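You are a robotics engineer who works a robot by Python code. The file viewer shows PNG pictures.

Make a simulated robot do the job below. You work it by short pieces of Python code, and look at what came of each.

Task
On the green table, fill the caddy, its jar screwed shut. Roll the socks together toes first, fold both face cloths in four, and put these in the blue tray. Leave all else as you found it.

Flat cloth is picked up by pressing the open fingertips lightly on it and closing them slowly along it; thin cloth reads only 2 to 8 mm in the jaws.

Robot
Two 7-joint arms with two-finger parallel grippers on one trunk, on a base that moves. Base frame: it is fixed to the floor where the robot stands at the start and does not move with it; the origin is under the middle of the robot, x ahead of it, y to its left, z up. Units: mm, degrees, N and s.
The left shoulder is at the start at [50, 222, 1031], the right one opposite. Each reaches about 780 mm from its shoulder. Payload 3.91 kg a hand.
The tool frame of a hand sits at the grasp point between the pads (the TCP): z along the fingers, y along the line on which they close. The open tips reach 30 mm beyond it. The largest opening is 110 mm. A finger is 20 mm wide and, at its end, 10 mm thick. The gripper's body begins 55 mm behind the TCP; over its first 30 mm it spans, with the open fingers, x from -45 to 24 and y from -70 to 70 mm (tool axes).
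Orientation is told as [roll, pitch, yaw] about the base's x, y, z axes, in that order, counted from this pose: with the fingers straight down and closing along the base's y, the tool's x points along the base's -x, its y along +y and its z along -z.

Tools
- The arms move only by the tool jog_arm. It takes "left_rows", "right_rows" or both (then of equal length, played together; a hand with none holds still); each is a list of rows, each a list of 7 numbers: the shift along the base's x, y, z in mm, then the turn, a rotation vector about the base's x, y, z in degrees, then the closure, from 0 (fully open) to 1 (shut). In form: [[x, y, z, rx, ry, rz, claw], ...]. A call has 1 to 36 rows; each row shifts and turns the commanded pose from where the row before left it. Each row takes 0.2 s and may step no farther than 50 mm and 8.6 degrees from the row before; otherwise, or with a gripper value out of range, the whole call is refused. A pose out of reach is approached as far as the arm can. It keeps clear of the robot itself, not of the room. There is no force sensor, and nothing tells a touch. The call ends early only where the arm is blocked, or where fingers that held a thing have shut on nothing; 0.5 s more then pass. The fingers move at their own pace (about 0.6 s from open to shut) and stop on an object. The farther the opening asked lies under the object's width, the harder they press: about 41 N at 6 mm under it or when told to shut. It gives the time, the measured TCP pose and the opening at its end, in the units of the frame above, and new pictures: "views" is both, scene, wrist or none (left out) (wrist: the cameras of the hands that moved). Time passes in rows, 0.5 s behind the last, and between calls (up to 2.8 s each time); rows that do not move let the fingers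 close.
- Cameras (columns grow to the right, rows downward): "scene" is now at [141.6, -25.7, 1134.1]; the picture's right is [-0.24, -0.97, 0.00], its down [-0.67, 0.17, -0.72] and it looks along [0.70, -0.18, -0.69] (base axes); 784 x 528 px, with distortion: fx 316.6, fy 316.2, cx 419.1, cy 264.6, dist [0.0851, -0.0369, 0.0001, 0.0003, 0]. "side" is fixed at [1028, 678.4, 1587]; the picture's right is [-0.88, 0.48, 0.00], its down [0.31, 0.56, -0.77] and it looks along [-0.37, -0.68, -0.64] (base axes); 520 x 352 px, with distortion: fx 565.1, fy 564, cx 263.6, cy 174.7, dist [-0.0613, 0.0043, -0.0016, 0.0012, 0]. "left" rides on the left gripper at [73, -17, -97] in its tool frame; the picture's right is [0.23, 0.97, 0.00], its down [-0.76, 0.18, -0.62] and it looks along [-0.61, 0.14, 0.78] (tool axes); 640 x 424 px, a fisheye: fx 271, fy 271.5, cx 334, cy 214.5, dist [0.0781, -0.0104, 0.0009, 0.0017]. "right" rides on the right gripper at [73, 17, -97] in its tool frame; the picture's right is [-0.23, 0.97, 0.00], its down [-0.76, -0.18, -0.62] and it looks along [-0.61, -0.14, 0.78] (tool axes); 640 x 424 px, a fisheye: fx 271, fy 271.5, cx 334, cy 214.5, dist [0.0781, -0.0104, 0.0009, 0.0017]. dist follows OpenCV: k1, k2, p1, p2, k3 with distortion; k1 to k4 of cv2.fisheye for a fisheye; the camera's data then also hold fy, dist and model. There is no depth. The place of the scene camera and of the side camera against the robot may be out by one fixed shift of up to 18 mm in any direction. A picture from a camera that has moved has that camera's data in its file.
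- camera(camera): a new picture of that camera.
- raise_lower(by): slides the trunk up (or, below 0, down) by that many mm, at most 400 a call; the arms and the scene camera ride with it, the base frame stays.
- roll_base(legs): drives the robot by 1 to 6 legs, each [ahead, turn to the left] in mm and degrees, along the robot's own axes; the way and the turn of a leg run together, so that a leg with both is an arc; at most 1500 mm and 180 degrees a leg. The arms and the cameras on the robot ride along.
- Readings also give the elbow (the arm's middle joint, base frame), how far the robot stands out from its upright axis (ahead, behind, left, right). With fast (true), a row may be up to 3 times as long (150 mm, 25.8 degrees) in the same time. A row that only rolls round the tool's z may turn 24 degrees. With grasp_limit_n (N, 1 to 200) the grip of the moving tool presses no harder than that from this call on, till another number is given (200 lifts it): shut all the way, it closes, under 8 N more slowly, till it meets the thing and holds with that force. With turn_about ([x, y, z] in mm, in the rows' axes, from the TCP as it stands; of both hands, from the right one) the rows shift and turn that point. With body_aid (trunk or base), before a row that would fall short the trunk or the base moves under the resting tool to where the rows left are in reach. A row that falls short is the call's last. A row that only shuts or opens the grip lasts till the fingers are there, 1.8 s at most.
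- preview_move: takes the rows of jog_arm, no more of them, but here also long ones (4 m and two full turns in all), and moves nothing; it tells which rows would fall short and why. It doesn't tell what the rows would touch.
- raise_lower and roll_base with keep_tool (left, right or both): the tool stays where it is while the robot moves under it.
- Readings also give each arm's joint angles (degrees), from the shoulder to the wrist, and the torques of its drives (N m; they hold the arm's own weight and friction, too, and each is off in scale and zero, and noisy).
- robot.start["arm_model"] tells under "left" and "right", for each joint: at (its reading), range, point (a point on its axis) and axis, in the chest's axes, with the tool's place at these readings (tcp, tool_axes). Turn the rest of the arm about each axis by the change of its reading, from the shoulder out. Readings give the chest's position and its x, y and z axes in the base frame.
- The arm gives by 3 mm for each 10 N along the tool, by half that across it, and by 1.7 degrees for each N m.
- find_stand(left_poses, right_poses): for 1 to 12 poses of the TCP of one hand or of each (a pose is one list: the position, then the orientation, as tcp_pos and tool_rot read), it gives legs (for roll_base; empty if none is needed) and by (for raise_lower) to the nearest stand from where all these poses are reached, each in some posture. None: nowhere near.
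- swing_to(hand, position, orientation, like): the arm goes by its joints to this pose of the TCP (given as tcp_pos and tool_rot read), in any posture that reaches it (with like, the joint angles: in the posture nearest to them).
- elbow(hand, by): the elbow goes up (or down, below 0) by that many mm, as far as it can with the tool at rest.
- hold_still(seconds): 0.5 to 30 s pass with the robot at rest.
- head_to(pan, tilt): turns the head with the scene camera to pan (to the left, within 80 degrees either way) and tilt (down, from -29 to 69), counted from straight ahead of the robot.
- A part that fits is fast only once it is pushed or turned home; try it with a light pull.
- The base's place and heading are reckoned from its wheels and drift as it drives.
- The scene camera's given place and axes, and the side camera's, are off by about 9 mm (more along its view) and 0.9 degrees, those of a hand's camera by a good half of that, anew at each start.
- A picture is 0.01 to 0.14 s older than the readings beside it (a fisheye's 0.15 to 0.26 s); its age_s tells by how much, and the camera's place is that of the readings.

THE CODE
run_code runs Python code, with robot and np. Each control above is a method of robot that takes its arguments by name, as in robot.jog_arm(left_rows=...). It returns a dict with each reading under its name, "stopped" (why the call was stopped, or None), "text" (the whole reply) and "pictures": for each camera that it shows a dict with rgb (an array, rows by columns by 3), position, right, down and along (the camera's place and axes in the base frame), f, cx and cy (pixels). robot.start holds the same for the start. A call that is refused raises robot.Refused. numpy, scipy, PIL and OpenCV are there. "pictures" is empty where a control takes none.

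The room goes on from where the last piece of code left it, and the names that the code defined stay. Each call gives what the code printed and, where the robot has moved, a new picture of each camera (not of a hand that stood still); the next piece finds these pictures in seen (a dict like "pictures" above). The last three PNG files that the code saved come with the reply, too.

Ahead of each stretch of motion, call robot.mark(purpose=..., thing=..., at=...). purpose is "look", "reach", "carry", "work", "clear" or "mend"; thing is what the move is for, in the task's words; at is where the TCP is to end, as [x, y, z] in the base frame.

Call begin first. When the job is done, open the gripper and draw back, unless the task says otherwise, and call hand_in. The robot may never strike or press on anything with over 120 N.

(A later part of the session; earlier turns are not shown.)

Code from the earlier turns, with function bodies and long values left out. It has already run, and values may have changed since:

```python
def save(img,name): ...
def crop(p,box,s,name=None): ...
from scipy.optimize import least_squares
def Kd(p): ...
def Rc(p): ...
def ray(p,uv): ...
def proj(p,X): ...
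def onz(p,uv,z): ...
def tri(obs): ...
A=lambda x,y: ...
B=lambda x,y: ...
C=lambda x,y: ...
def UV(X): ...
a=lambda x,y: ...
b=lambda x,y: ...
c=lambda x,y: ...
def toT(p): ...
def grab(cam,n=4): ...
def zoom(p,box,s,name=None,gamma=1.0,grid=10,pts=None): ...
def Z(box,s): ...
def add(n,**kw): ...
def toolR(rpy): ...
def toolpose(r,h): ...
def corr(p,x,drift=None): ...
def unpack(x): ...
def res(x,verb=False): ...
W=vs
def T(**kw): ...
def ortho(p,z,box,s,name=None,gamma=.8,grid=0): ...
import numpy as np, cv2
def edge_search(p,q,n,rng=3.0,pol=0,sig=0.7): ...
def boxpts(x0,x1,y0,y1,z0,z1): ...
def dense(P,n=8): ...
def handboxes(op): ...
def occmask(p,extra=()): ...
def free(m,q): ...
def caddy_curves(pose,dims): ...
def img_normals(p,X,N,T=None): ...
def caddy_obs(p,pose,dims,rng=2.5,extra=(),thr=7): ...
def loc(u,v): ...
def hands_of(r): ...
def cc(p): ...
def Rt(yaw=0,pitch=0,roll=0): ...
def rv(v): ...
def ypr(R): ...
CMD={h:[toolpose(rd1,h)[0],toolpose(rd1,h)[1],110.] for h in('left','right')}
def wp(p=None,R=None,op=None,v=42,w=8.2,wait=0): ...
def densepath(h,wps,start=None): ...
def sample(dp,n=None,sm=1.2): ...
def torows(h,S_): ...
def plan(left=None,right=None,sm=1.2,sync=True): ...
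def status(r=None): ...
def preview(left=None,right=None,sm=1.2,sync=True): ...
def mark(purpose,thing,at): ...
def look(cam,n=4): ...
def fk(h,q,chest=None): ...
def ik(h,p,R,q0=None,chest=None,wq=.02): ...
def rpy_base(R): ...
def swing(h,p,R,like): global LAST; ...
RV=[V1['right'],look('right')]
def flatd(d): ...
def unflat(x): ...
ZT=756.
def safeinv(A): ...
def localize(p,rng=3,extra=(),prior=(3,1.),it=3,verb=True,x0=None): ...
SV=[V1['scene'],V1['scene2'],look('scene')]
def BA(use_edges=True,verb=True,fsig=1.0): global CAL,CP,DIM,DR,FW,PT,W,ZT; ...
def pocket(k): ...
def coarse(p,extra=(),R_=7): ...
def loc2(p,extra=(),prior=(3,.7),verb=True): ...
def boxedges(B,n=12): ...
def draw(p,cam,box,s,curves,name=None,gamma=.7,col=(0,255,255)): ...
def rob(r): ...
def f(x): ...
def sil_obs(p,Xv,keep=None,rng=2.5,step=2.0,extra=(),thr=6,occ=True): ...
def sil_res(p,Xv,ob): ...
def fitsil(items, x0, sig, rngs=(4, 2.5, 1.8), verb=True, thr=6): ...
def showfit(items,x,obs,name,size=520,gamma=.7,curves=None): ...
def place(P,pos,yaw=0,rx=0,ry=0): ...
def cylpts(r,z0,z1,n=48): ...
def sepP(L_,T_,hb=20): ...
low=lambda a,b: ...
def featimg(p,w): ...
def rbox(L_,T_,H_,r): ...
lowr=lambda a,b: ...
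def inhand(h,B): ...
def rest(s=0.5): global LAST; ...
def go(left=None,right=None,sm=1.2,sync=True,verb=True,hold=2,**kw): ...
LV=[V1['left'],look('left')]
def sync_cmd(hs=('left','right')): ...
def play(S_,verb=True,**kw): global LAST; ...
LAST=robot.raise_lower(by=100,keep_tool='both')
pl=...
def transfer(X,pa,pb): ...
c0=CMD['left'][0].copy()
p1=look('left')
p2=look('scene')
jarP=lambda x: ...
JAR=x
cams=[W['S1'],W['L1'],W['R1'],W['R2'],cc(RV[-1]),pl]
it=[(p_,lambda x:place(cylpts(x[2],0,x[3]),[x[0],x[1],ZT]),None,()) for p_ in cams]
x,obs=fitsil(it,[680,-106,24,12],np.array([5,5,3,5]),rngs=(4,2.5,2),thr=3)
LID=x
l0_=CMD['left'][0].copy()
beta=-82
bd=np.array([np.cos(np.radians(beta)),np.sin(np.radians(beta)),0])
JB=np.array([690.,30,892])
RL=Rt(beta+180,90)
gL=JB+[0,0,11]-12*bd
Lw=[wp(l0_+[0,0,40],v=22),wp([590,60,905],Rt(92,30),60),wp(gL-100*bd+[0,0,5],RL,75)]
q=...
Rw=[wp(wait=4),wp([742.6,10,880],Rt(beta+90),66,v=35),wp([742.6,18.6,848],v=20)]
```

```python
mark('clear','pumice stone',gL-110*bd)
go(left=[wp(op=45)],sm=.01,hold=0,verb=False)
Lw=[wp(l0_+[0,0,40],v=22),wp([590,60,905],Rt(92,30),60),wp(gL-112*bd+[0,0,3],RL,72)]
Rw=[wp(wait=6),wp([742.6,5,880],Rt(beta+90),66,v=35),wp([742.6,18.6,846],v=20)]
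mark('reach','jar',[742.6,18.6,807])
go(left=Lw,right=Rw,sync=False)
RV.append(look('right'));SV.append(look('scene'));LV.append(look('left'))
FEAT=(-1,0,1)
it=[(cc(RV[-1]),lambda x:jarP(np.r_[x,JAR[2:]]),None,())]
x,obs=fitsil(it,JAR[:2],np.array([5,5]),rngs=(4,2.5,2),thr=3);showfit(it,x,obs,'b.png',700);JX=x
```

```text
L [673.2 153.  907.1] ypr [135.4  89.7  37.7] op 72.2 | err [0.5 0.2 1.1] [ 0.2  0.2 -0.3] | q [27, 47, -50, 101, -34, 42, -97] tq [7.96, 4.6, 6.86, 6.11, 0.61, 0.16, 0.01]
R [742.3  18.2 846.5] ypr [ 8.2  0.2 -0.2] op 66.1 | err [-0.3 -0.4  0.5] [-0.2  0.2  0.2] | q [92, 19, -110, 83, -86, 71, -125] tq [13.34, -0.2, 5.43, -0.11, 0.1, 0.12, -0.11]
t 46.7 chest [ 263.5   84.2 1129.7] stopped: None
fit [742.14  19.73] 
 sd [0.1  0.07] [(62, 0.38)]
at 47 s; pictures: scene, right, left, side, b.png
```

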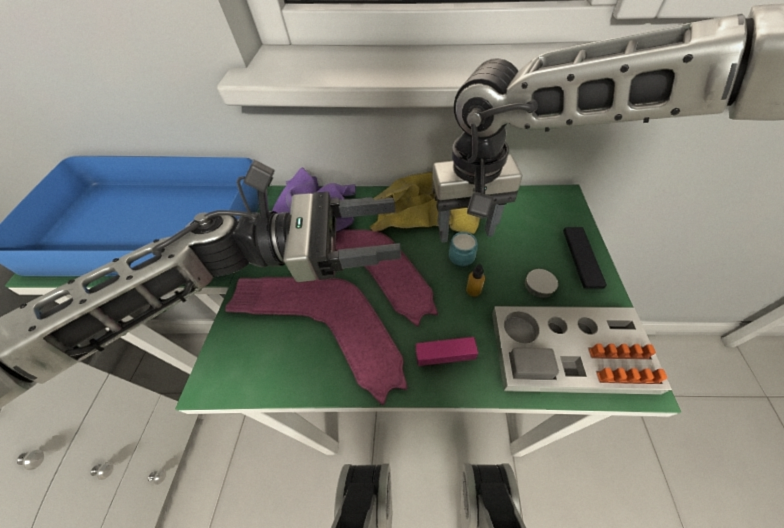

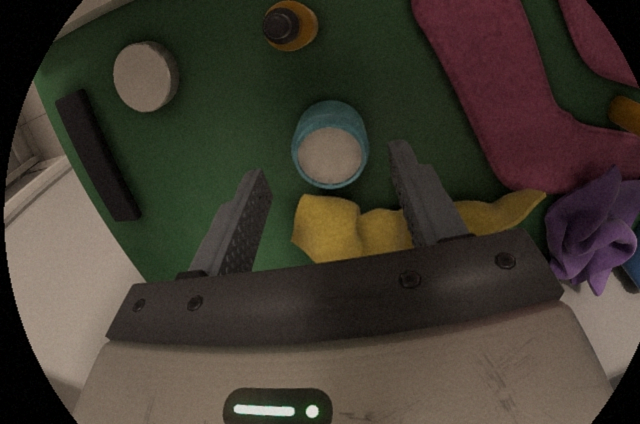

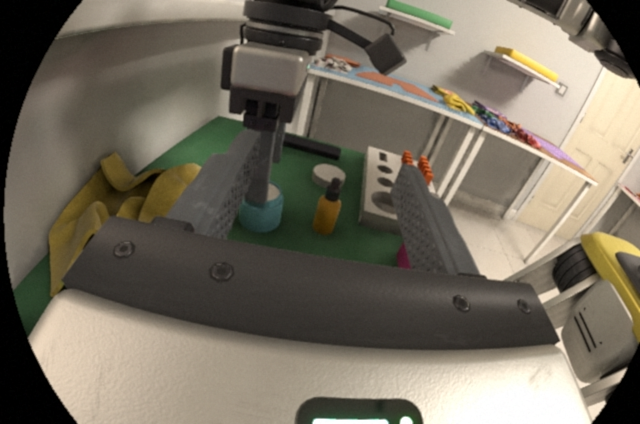

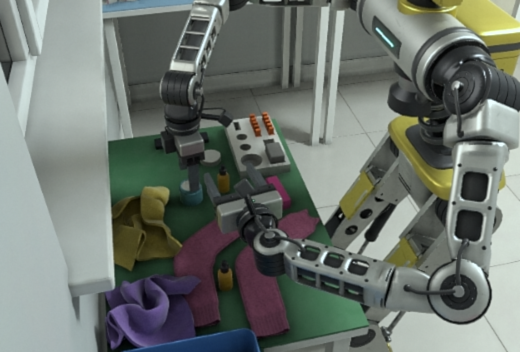

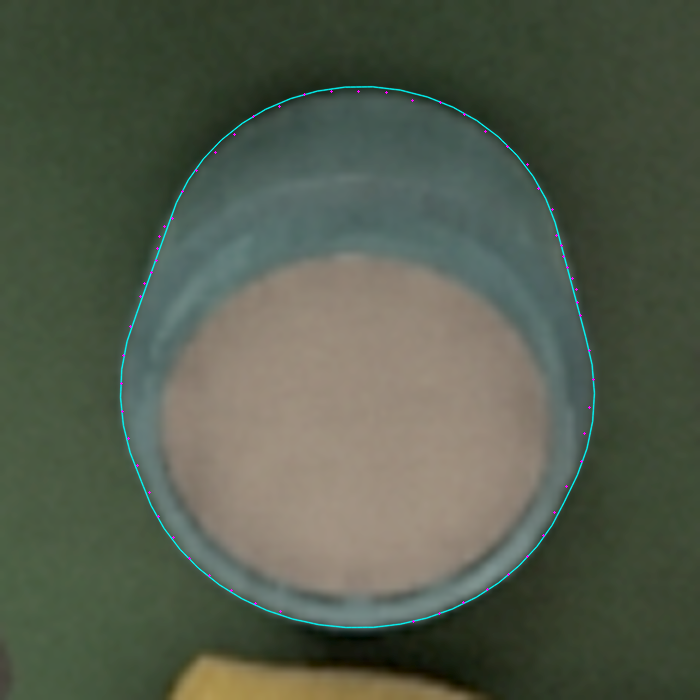

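```python
gj=np.array([742.3,19.5,ZT+48])
go(right=[wp(gj+[0,0,24],v=14),wp(gj,v=14)],hold=0,verb=False,grasp_limit_n=25)
go(right=[wp(op=0)],sm=.01,hold=0)
mark('carry','jar',JB+[0,0,48])
Rw=[wp(gj+[-5,0,70],v=28),wp(JB+[0,0,48],v=30)]
Lw=[wp(wait=4),wp(gL-45*bd,v=30),wp(gL,v=20)]
go(right=Rw,left=Lw,sync=False)
RV.append(look('right'));SV.append(look('scene'));LV.append(look('left'))
cur=[place(cylpts(23.5,0,0,33)[:33],JB),place(cylpts(21.3,42.7,0,33)[:33],JB)]
save(np.hstack([draw(LV[-1],cc(LV[-1]),(230,50,430,250),4,cur),draw(RV[-1],cc(RV[-1]),(230,50,430,250),4,cur)]),'a.png')
```

```text
L [673.1 152.9 907.1] ypr [131.2  89.6  33.6] op 72.2 | err [0.4 0.1 1.1] [ 0.3  0.3 -0.4] | q [27, 47, -50, 101, -34, 42, -97] tq [7.45, 4.14, 7.06, 5.55, 0.71, 0.23, -0.06]
R [741.7  18.4 807.7] ypr [ 8.2  0.1 -0.2] op 46.7 | err [-0.6 -1.1  0.9] [-0.2  0.1  0.2] | q [87, 17, -112, 80, -89, 68, -125] tq [13.13, -0.38, 4.99, 0.24, 0.05, 0.09, -0.04]
t 49.3 chest [ 263.5   84.2 1129.7] stopped: None
L [688.9  41.7 904.4] ypr [133.   89.7  35.3] op 72.2 | err [ 0.5 -0.2  1.4] [ 0.2  0.2 -0.3] | q [36, 32, -62, 95, -42, 30, -92] tq [8.88, 0.61, 6.85, 6.21, 0.47, 0.06, -0.01]
R [689.7  29.2 940.7] ypr [ 8.2  0.2 -0.2] op 46.7 | err [-0.3 -0.8  0.7] [-0.2  0.2  0.2] | q [103, 23, -106, 99, -80, 78, -115] tq [12.61, 0.27, 5.75, -0.53, 0.07, 0.06, -0.08]
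t 51.8 chest [ 263.5   84.2 1130.6] stopped: None
at 52 s; pictures: scene, right, left, side, a.png
```

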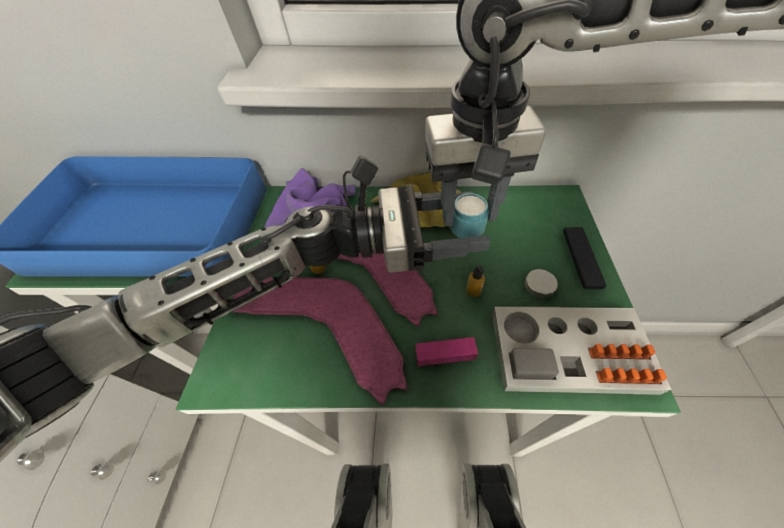

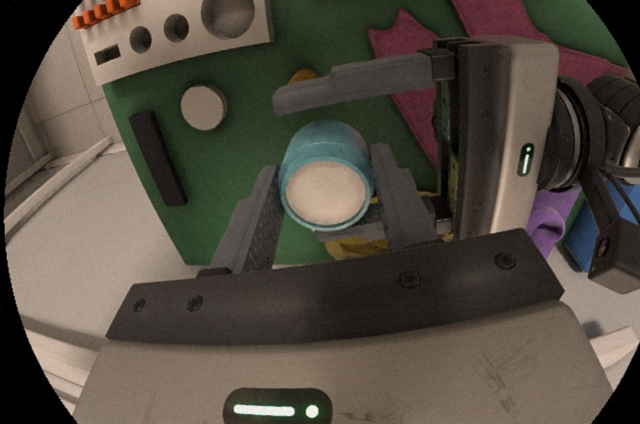

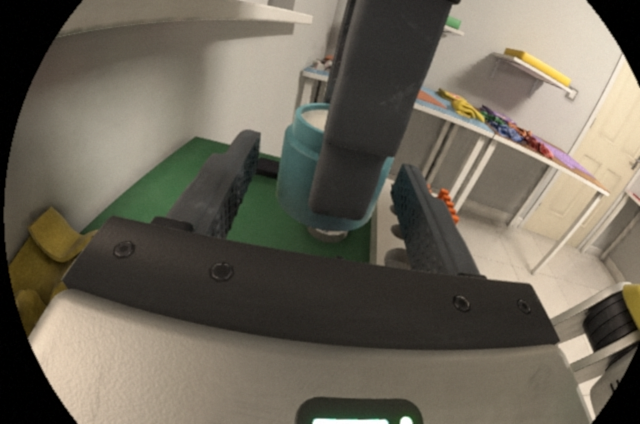

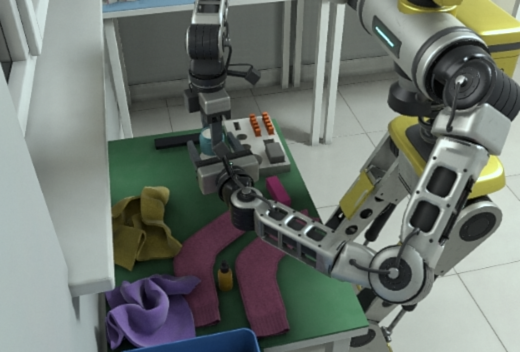

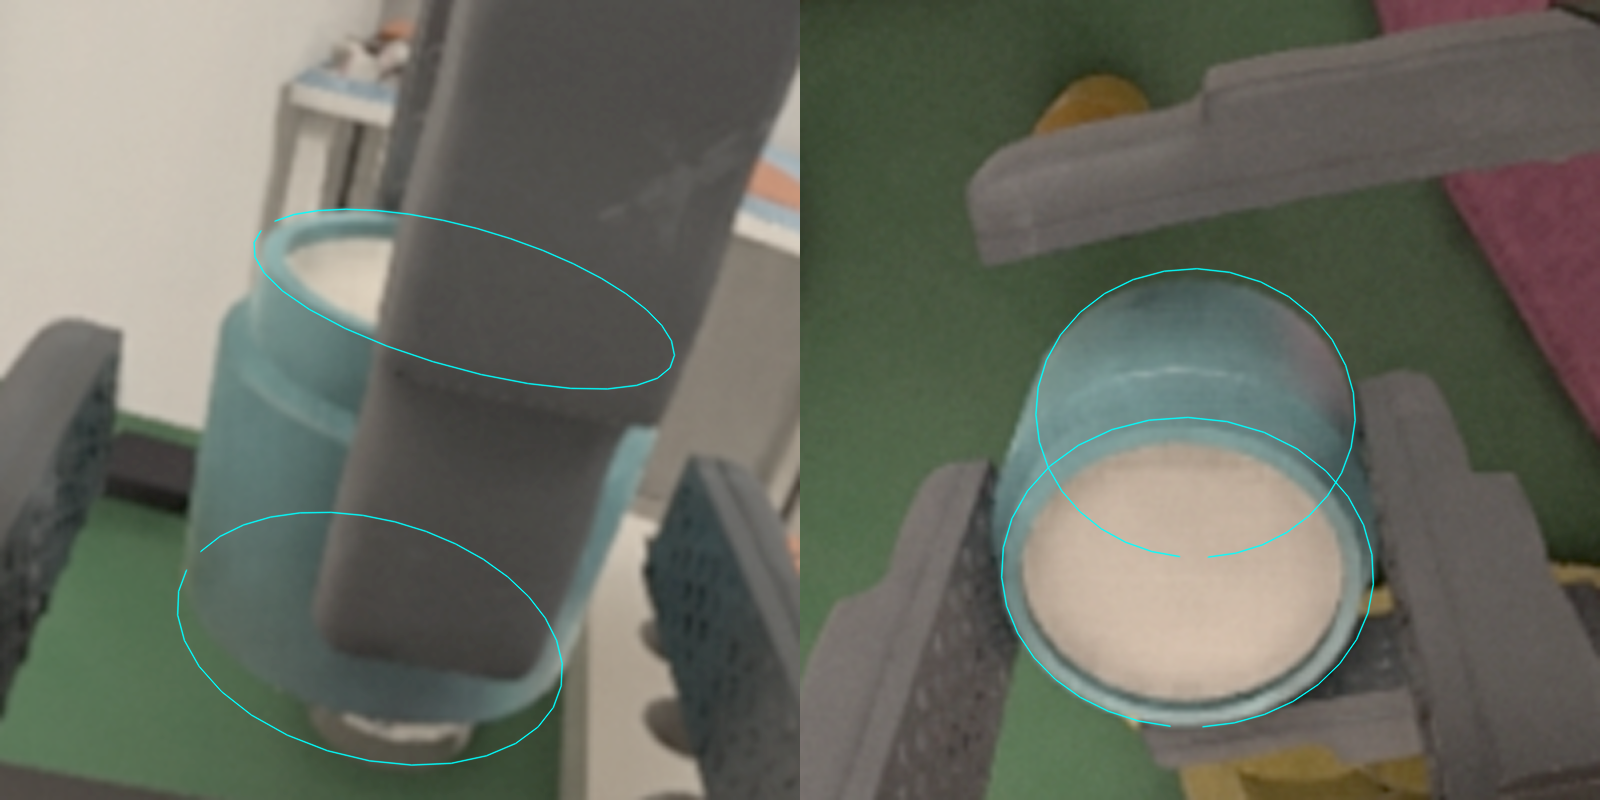

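```python
mark('reach','jar',gL)
go(left=[wp(op=0)],sm=.01,hold=0,grasp_limit_n=45)
go(right=[wp(op=64)],sm=.01,hold=0)
RV.append(look('right'))
gl=np.array([LID[0],LID[1],ZT+30+3.0])
mark('reach','lid of the jar',gl)
c0=CMD['right'][0].copy()
Rw=[wp(c0+[0,-3,36],v=20),wp([684,-70,975],Rt(20),v=40),wp(gl+[0,0,90],Rt(28)),wp(gl+[0,0,32],v=25)]
r=preview(right=Rw+[wp(gl)])
if 'every row' in r['text']:
    go(right=Rw)
    RV.append(look('right'));SV.append(look('scene'));LV.append(look('left'))
    FEAT=(.6,-.3,.6)
    it=[(cc(RV[-1]),lambda x:place(cylpts(x[2],0,x[3]),[x[0],x[1],ZT]),None,())]
    x,obs=fitsil(it,LID,np.array([5,5,.5,.5]),rngs=(4,2.5,2),thr=3);showfit(it,x,obs,'b.png',700);LX=x
    zoom(LV[-1],(230,50,430,250),5,'a.png',.7)
```

```text
L [688.7  42.3 904. ] ypr [-140.4   89.7  122. ] op 46.7 | err [0.4 0.4 1. ] [-0.2  0.2 -0.4] | q [36, 32, -61, 95, -42, 30, -92] tq [8.67, 0.56, 6.74, 5.84, 0.44, 0.08, -0.04]
R [689.8  29.1 940.6] ypr [ 8.2  0.1 -0.2] op 46.7 | err [-0.2 -0.9  0.6] [-0.2  0.1  0.2] | q [103, 23, -106, 99, -80, 78, -115] tq [12.39, 0.56, 5.94, -0.25, 0.15, 0.02, -0.07]
t 52.8 chest [ 263.5   84.2 1130.6] stopped: None
L [688.8  42.3 903.4] ypr [-158.2   89.8  104.2] op 46.7 | err [0.5 0.4 0.4] [-0.1  0.2 -0.4] | q [36, 32, -61, 95, -42, 30, -92] tq [9.29, 0.68, 7.25, 6.6, 0.6, 0.14, -0.06]
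R [689.9  29.2 940.7] ypr [ 8.2  0.1 -0.2] op 63.8 | err [-0.1 -0.8  0.7] [-0.2  0.1  0.2] | q [103, 23, -106, 99, -80, 78, -115] tq [11.9, 0.33, 5.37, -0.46, 0.05, 0.07, -0.07]
t 53.4 chest [ 263.5   84.2 1130.6] stopped: None
11 rows: every row is in reach
L [688.9  42.3 903.8] ypr [-150.7   89.8  111.7] op 46.7 | err [0.6 0.4 0.8] [-0.1  0.2 -0.4] | q [36, 32, -61, 95, -42, 30, -92] tq [8.51, 0.27, 7.35, 6.37, 0.61, 0.16, -0.04]
R [ 679.1 -106.8  824.3] ypr [28.2  0.1 -0.1] op 63.8 | err [-0.7 -1.   0.5] [-0.1  0.   0.2] | q [92, 44, -115, 106, -96, 67, -146] tq [10.98, 0.24, 5.2, 1.14, 0.08, 0.06, -0.02]
t 56.1 chest [ 263.5   84.2 1129.7] stopped: None
fit [ 679.61 -104.88   23.95   13.79] 
 sd [0.17 0.09 0.11 0.43] [(53, 0.38)]
at 56 s; pictures: scene, right, left, side, b.png, a.png
```

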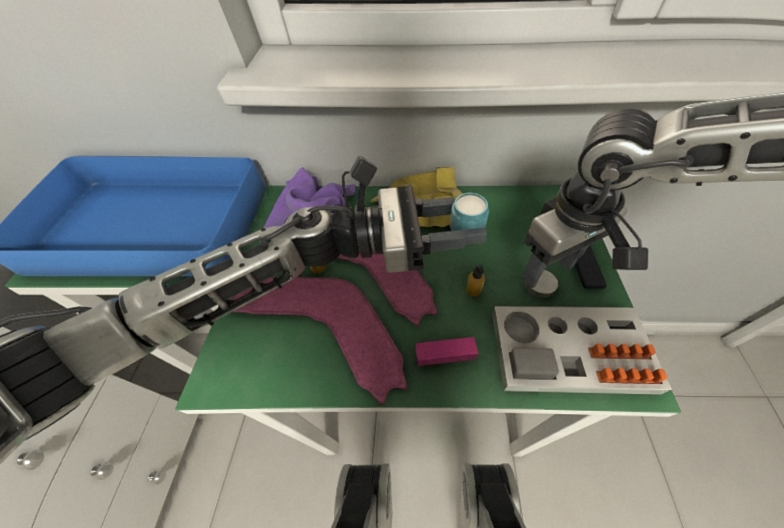

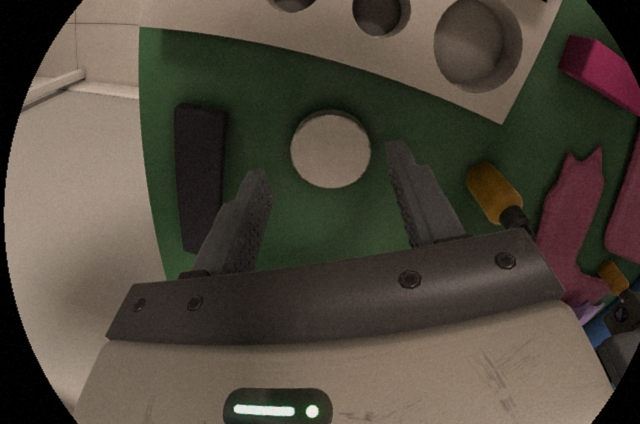

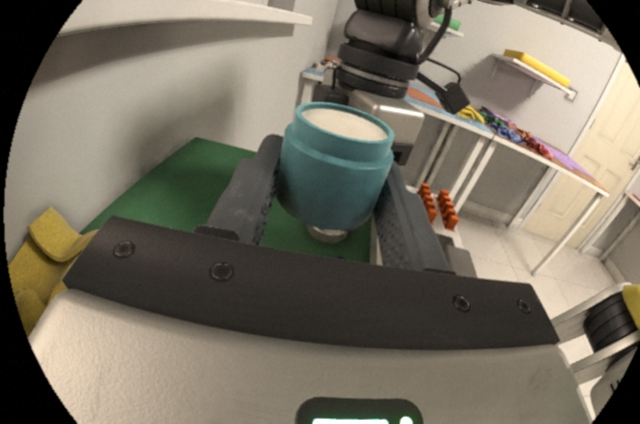

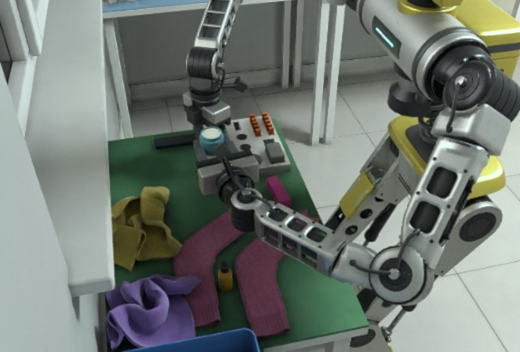

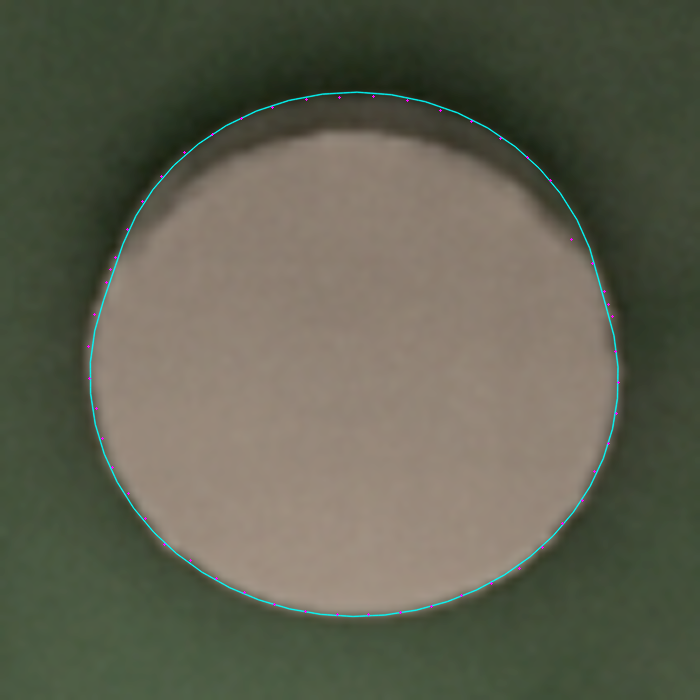

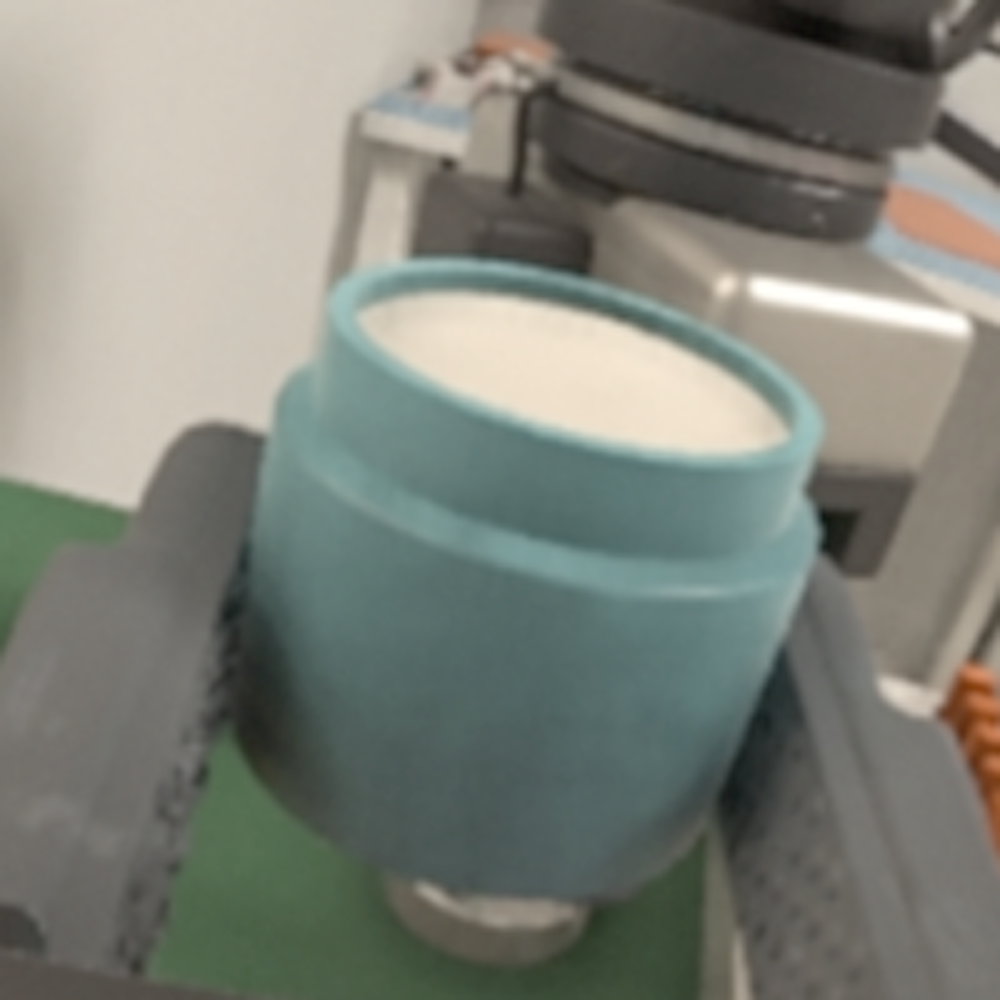

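```python
gl=np.array([680.2,-104.0,ZT+32.0])
go(right=[wp(gl+[0,0,18],v=12),wp(gl,v=10)],hold=0,verb=False,grasp_limit_n=35)
go(right=[wp(op=0)],sm=.01,hold=1)
lidz=toolpose(LAST,'right')[0][2]-ZT;print('lid bottom below TCP',lidz)
tj=np.array([690.0,30.4,934.2+4+lidz])
mark('carry','lid of the jar',tj-[0,0,12])
Rw=[wp(gl+[0,5,150]),wp(tj+[0,-45,16],Rt(48)),wp(tj+[0,0,10],Rt(55),v=25),wp(tj,v=10)]
r=preview(right=Rw)
if 'every row' in r['text']:
    go(right=Rw)
    RV.append(look('right'));SV.append(look('scene'));LV.append(look('left'))
    t,R,_=LV[-1]['hands']['right'];lb=t+R@[0,0,lidz];print(lb)
    circ=lambda r_,c_: np.c_[r_*np.cos(np.linspace(0,2*np.pi,60)),r_*np.sin(np.linspace(0,2*np.pi,60)),np.zeros(60)]+c_
    cur=[circ(23.9,lb),circ(23.9,lb+[0,0,13.8]),circ(21.2,[689.8,29.8,934.2])]
    save(np.hstack([draw(LV[-1],cc(LV[-1]),(250,30,410,230),5,cur),draw(RV[-1],cc(RV[-1]),(250,50,410,250),5,cur)]),'a.png')
```

```text
L [688.8  42.2 903.7] ypr [-150.9   89.8  111.4] op 46.7 | err [0.5 0.3 0.7] [-0.1  0.2 -0.3] | q [36, 32, -61, 95, -42, 30, -92] tq [9.01, 0.53, 7.26, 6.51, 0.62, 0.16, -0.05]
R [ 679.8 -105.3  791.3] ypr [28.1  0.1  0. ] op 47.9 | err [-0.4 -1.3  0.5] [-0.   0.1  0.1] | q [88, 42, -116, 103, -98, 64, -145] tq [10.24, -0.2, 4.87, 1.01, 0.03, 0.03, -0.05]
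t 58.7 chest [ 263.5   84.2 1129.7] stopped: None
lid bottom below TCP 32.48372985033541
11 rows: every row is in reach
L [688.8  42.2 903.8] ypr [-149.8   89.8  112.5] op 46.7 | err [0.5 0.3 0.8] [-0.1  0.2 -0.3] | q [36, 32, -61, 95, -42, 30, -92] tq [8.76, 0.63, 7.34, 6.58, 0.63, 0.17, -0.07]
R [689.1  29.5 971.5] ypr [55.1  0.1  0. ] op 47.9 | err [-0.9 -0.9  0.8] [-0.1  0.1  0.1] | q [104, 24, -101, 99, -78, 83, -162] tq [12.1, 0.94, 5.56, -0.36, 0.05, 0.08, -0.05]
t 61.4 chest [ 263.5   84.2 1130.9] stopped: None
[689.04  29.45 939.02]
at 61 s; pictures: scene, right, side, a.png
```

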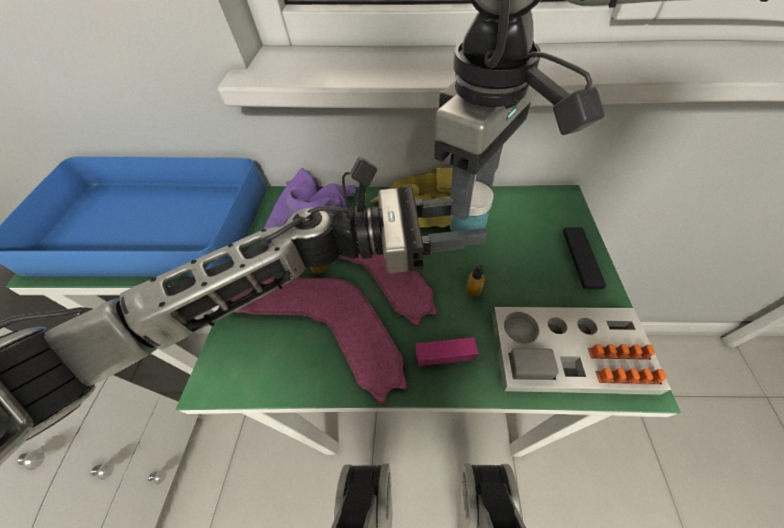

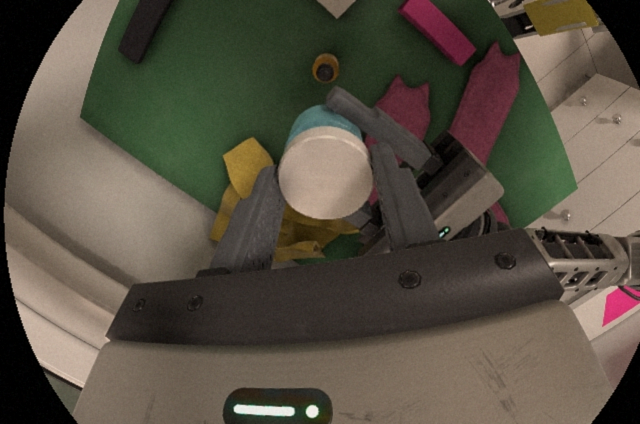

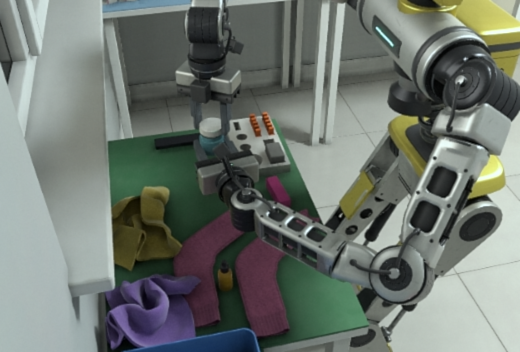

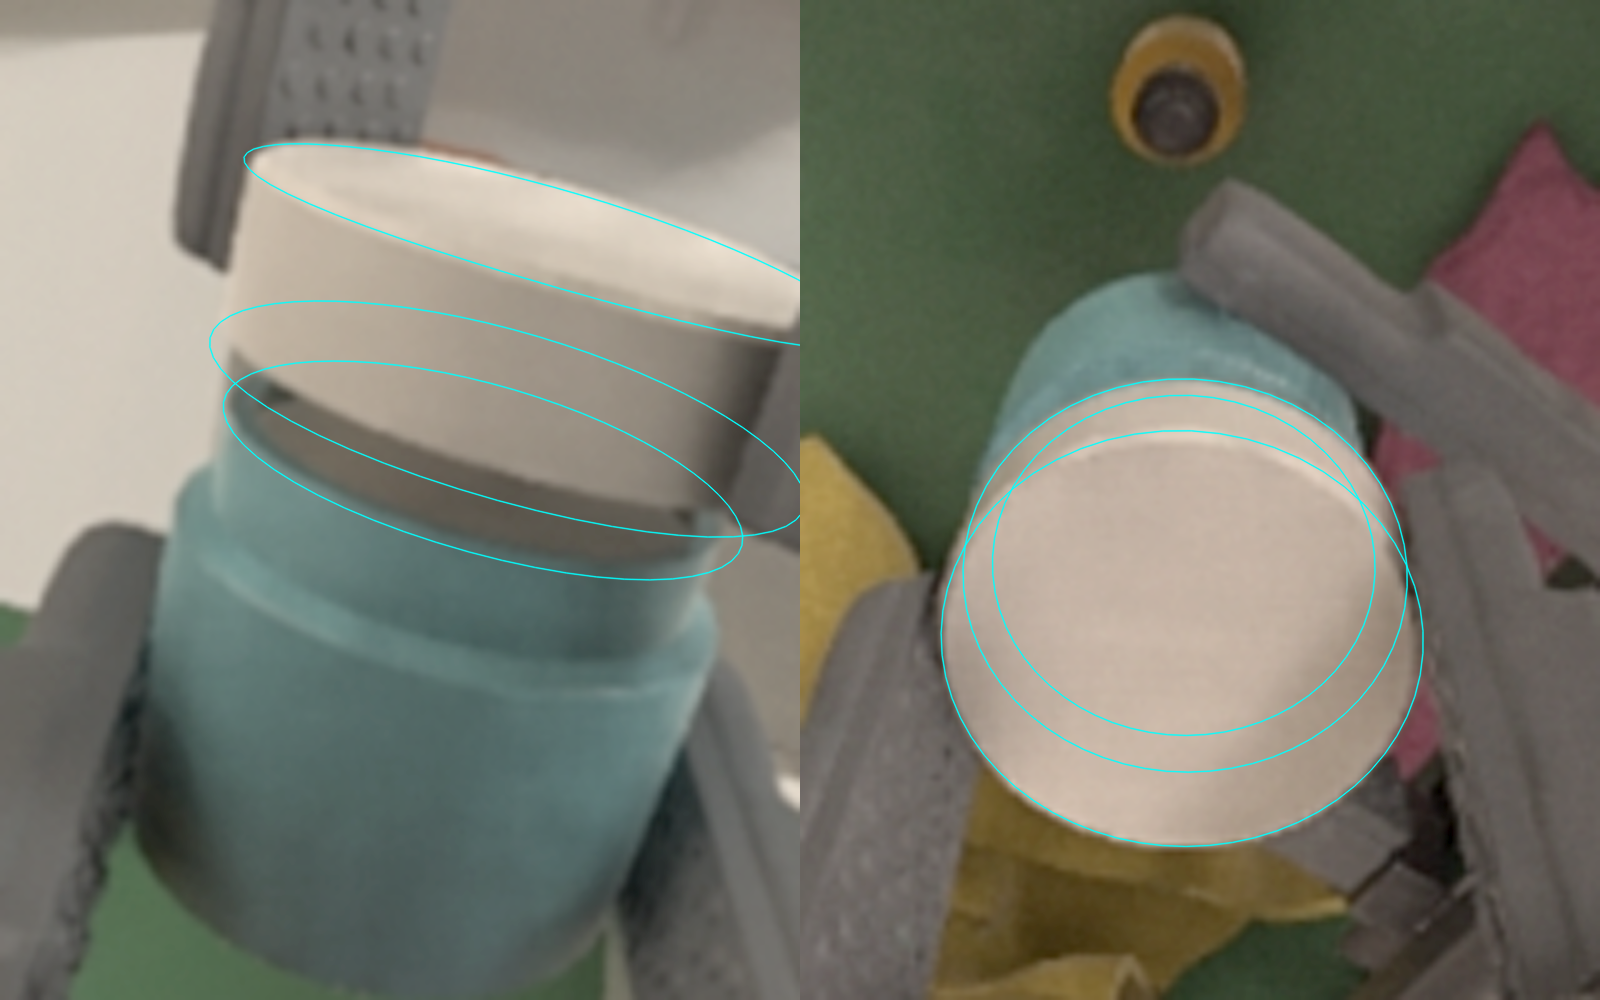

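```python
pl=cc(LV[-1]);pr=cc(RV[-1])
def arcfit(cam,specs,x0,sig,rngs=(5,3,2),thr=2.5):
    # specs: list of (fn(x)->X points along a curve, outward sign via centre fn, feat, pol)
    x=np.array(x0,float);x0=x.copy()
    for rg in rngs:
        obs=[]
        for cm,fn,cen,feat,pol in specs:
            X=fn(x);q=proj(cm,X);tg=np.gradient(q,axis=0);tg/=np.linalg.norm(tg,axis=1)[:,None];n=np.c_[tg[:,1],-tg[:,0]]
            if ((q-proj(cm,cen(x)))*n).sum()<0:n=-n
            e,s=edge_search(featimg(cm,feat) if feat else cm,q,n,rg,pol=pol);obs.append((s>thr,e,n))
        f=lambda x:np.concatenate([rob(((proj(sp[0],sp[1](x))-e)*n).sum(1)[ok]/.4)/1.5 for sp,(ok,e,n) in zip(specs,obs)]+[(x-x0)/sig])
        s=least_squares(f,x);x=s.x
    print('fit',x.round(2),'sd',np.sqrt(np.diag(safeinv(s.jac.T@s.jac))).round(2),[int(o[0].sum()) for o in obs]);return x,obs
def arc(c_,r_,a0,a1,n=20): a=np.radians(np.linspace(a0,a1,n));return np.c_[r_*np.cos(a),r_*np.sin(a),0*a]+c_
def limb(cm,c_,r_,z0,z1,side,n=10):
    d=cm['position'][:2]-c_[:2];a=np.arctan2(d[1],d[0])+side*np.arccos(r_/np.linalg.norm(d))
    return np.c_[np.full(n,r_*np.cos(a)),np.full(n,r_*np.sin(a)),np.linspace(z0,z1,n)]+c_
V=np.array
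# jar in left camera: use the earlier free view (left hand has not moved)
pl0=cc(LV[-2]);az=np.degrees(np.arctan2(*(pl0['position'][:2]-[690,30])[::-1]));teal=(-1,.3,.7)
J=lambda x:V(x[:3])
sp=[(pl0,lambda x:limb(pl0,J(x),23.4,-19,-12,1),J,None,0),(pl0,lambda x:limb(pl0,J(x),23.4,-19,-12,-1),J,None,0),
    (pl0,lambda x:limb(pl0,J(x),x[3],-7,-1.5,1),J,teal,-1),(pl0,lambda x:limb(pl0,J(x),x[3],-7,-1.5,-1),J,teal,-1),
    (pl0,lambda x:arc(J(x),x[3]-.3,az+110,az+250),J,teal,-1),(pl0,lambda x:arc(J(x),x[4],az-60,az+60),J,teal,1)]
xj,obs=arcfit(pl0,sp,[690.7,29,934.2,20.7,18.7],V([5,5,5,1,1]))
i1=draw(LV[-2],pl0,(250,30,410,230),4,[s_[1](xj) for s_ in sp])
Lc=lambda x:V(x[:3])+[0,0,7]
sp=[(pl,lambda x:limb(pl,J(x),24,1,12,-1),Lc,None,0),(pl,lambda x:arc(J(x),24,az-70,az+20),Lc,(.33,.33,.33),-1),(pl,lambda x:arc(J(x)+[0,0,x[3]],23.6,az+140,az+265),Lc,(.33,.33,.33),-1)]
xl,obs=arcfit(pl,sp,[688.5,28,939.3,13.8],V([3,3,3,.5]))
i2=draw(LV[-1],pl,(250,30,410,230),4,[s_[1](xl) for s_ in sp]+[limb(pl,J(xl),24,1,12,1)])
print('left cam: lid-jar',xl[:3]-xj[:3])
azr=np.degrees(np.arctan2(*(pr['position'][:2]-[690,30])[::-1]))
sp=[(pr,lambda x:limb(pr,J(x),23.4,-36,-14,1),J,teal,-1),(pr,lambda x:limb(pr,J(x),23.4,-36,-20,-1),J,teal,-1),(pr,lambda x:arc(J(x)-[0,0,40],22.7,azr+5,azr+60),J,teal,-1)]
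xj2,obs=arcfit(pr,sp,[689.8,29.8,934.2],V([3,3,.7]));cur=[s_[1](xj2) for s_ in sp]
sp=[(pr,lambda x:arc(J(x),24,azr-65,azr+65),Lc,(1,-.3,-.3),-1),(pr,lambda x:arc(J(x)+[0,0,13.8],23.6,azr+100,azr+260),Lc,(.33,.33,.33),-1)]
xl2,obs=arcfit(pr,sp,lb,V([3,3,.7]));cur+=[s_[1](xl2) for s_ in sp]
print('right cam: lid-jar',xl2-xj2,azr)
save(np.hstack([i1,i2,draw(RV[-1],pr,(250,50,410,250),4,cur)]),'a.png')
```

```text
fit [690.52  28.8  934.44  20.26  18.93] sd [0.04 0.26 0.11 0.08 0.18] [10, 10, 8, 8, 20, 20]
fit [689.05  26.46 939.97  13.  ] sd [0.31 1.41 0.45 0.29] [9, 18, 20]
left cam: lid-jar [-1.47 -2.34  5.53]
fit [690.51  28.15 933.84] sd [0.19 0.11 0.62] [10, 7, 20]
fit [689.28  29.39 939.46] sd [0.13 0.12 0.26] [20, 20]
right cam: lid-jar [-1.23  1.23  5.63] -140.70414873670046
at 61 s; pictures: a.png
```

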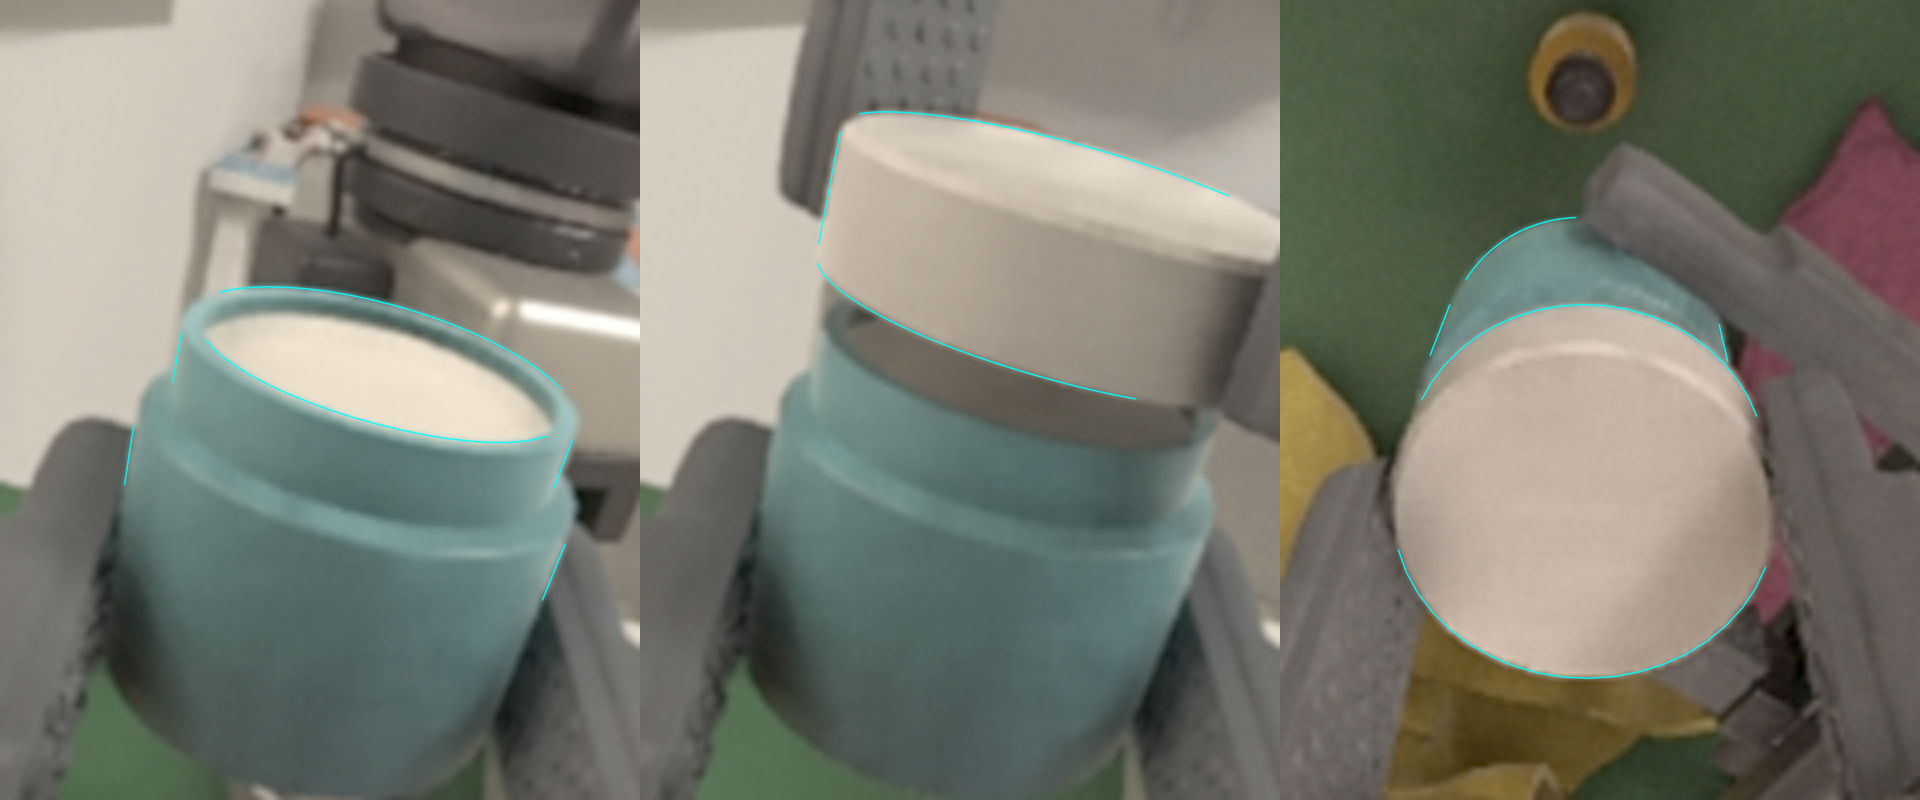

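```python
c0=CMD['right'][0].copy();LID0=c0+[1.5,-.8,0]
mark('work','lid of the jar',LID0-[0,0,14])
go(right=[wp(LID0-[0,0,3],v=3),wp(LID0-[0,0,12],v=4)],sm=.8)
p1=look('left');zoom(p1,(250,30,430,230),4,'a.png',.7);
```

```text
L [688.9  42.1 903.6] ypr [-134.    89.8  128.4] op 46.7 | err [0.5 0.2 0.6] [-0.1  0.1 -0.4] | q [36, 32, -61, 95, -42, 30, -93] tq [8.94, 0.44, 7.51, 6.57, 0.7, 0.25, -0.09]
R [691.1  28.6 959.6] ypr [55.1  0.1  0.1] op 47.9 | err [-0.4 -1.   0.9] [-0.   0.1  0.1] | q [102, 24, -102, 98, -79, 82, -162] tq [11.7, 0.41, 5.33, -0.28, -0.11, 0.13, 0.0]
t 62.9 chest [ 263.5   84.2 1130.9] stopped: None
at 63 s; pictures: scene, right, left, side, a.png
```

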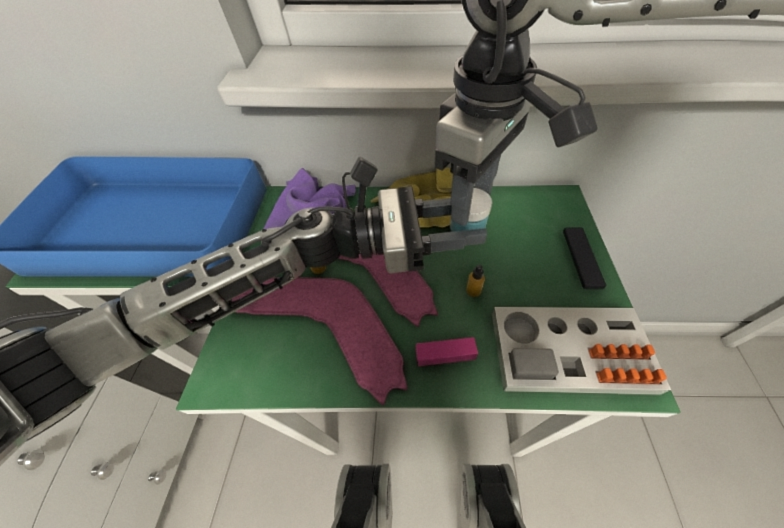

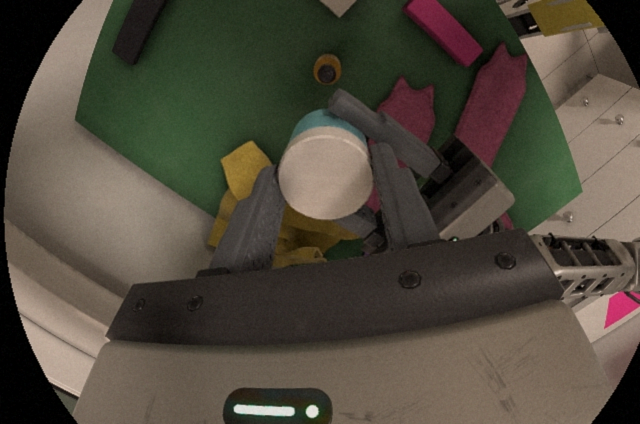

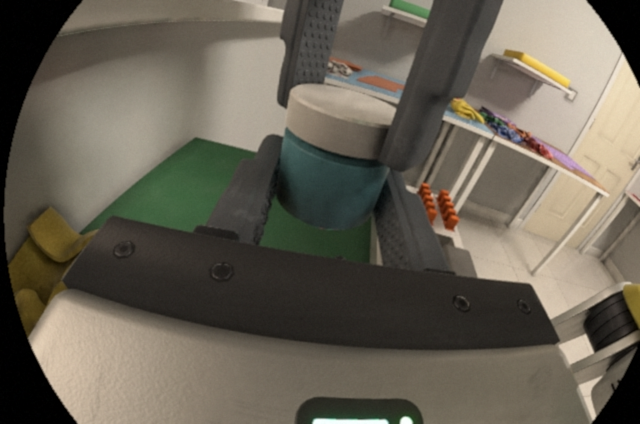

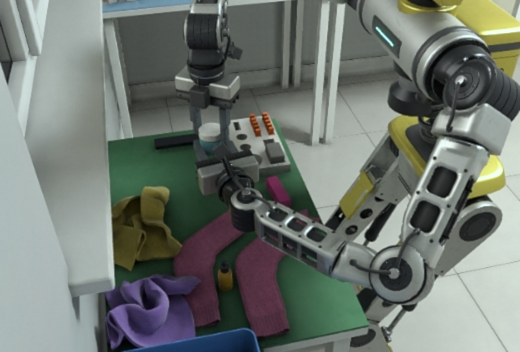

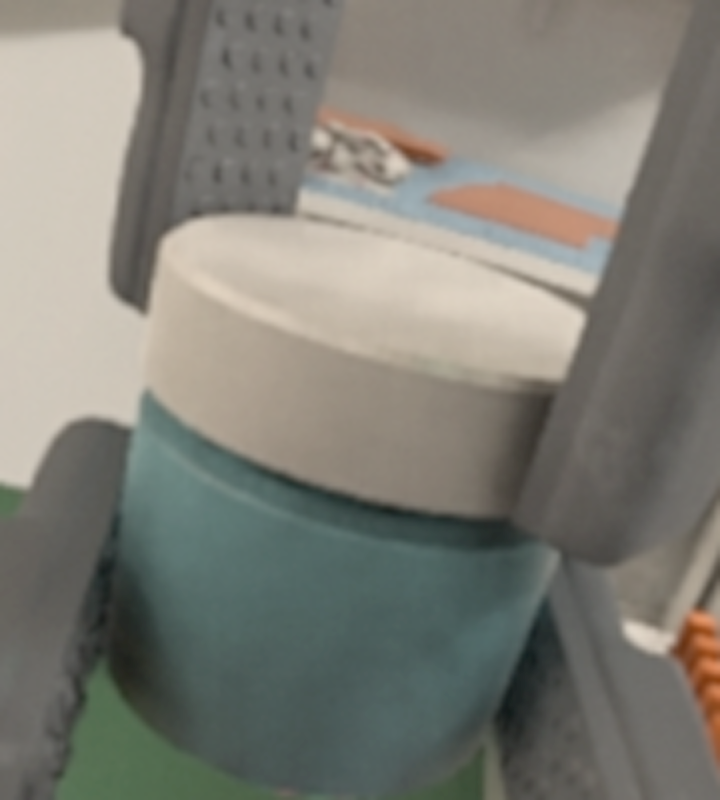

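```python
def lidgap(p):
    cm=cc(p);t,R,_=p['hands']['left'];t0,R0,_=LV[-2]['hands']['left']
    jc=t+R@R0.T@(xj[:3]-t0)
    sp=[(cm,lambda x:arc(V([jc[0],jc[1],x[0]]),24,az-60,az+15),lambda x:V([jc[0],jc[1],x[0]+7]),(1,-.3,-.3),-1)]
    tr=p['hands']['right'][0]
    x,obs=arcfit(cm,sp,[tr[2]-lidz+.7],V([3.]),rngs=(5,2));return x[0]-jc[2]
print('lid bottom vs rim',lidgap(p1))
go(right=[wp(LID0-[0,0,14.5],v=2.5)],sm=.4,hold=1)
p1=look('left');print('lid bottom vs rim',lidgap(p1))
def turn(a,w=15,hold=1,**kw):
    R=CMD['right'][1];n=int(np.ceil(abs(a)/80));ws=[wp(R=rv([0,0,a*(i+1)/n])@R,w=w) for i in range(n)]
    return go(right=ws,sm=.6,hold=hold,**kw)
turn(-75)
p2=look('left');print('lid bottom vs rim',lidgap(p2))
save(np.hstack([zoom(p_,(250,30,430,230),4,gamma=.7) for p_ in(p1,p2)]),'a.png')
```

```text
fit [929.64] sd [0.05] [20]
lid bottom vs rim -4.612643537148529
L [688.8  42.3 902.7] ypr [-150.    89.8  112.4] op 46.7 | err [ 0.5  0.4 -0.3] [-0.1  0.2 -0.4] | q [36, 32, -61, 95, -42, 31, -93] tq [9.8, -0.23, 8.5, 8.2, 0.98, 0.21, 0.04]
R [691.   28.8 958.6] ypr [55.1  0.1  0.2] op 47.9 | err [-0.5 -0.8  2.4] [0.  0.2 0.1] | q [102, 24, -102, 98, -80, 82, -162] tq [10.84, 0.16, 4.6, -0.45, -0.11, 0.12, -0.07]
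t 63.6 chest [ 263.5   84.2 1130.9] stopped: None
fit [928.8] sd [0.05] [20]
lid bottom vs rim -4.5410203518939625
L [688.9  42.5 903.5] ypr [-111.    89.4  151.3] op 46.7 | err [0.5 0.6 0.5] [-0.6  0.2 -0.3] | q [36, 31, -60, 95, -41, 31, -93] tq [10.39, 0.0, 7.83, 8.59, 0.87, 0.22, -0.01]
R [691.1  29.  958.9] ypr [-19.7   0.1   0.2] op 47.9 | err [-0.4 -0.6  2.7] [0.2 0.  0.3] | q [107, 23, -107, 98, -76, 78, -88] tq [11.12, -0.42, 4.44, -0.86, -0.02, 0.11, -0.01]
t 65.2 chest [ 263.6   84.3 1129.7] stopped: None
fit [925.04] sd [0.09] [11]
lid bottom vs rim -9.208566798850143
at 65 s; pictures: scene, right, left, side, a.png
```

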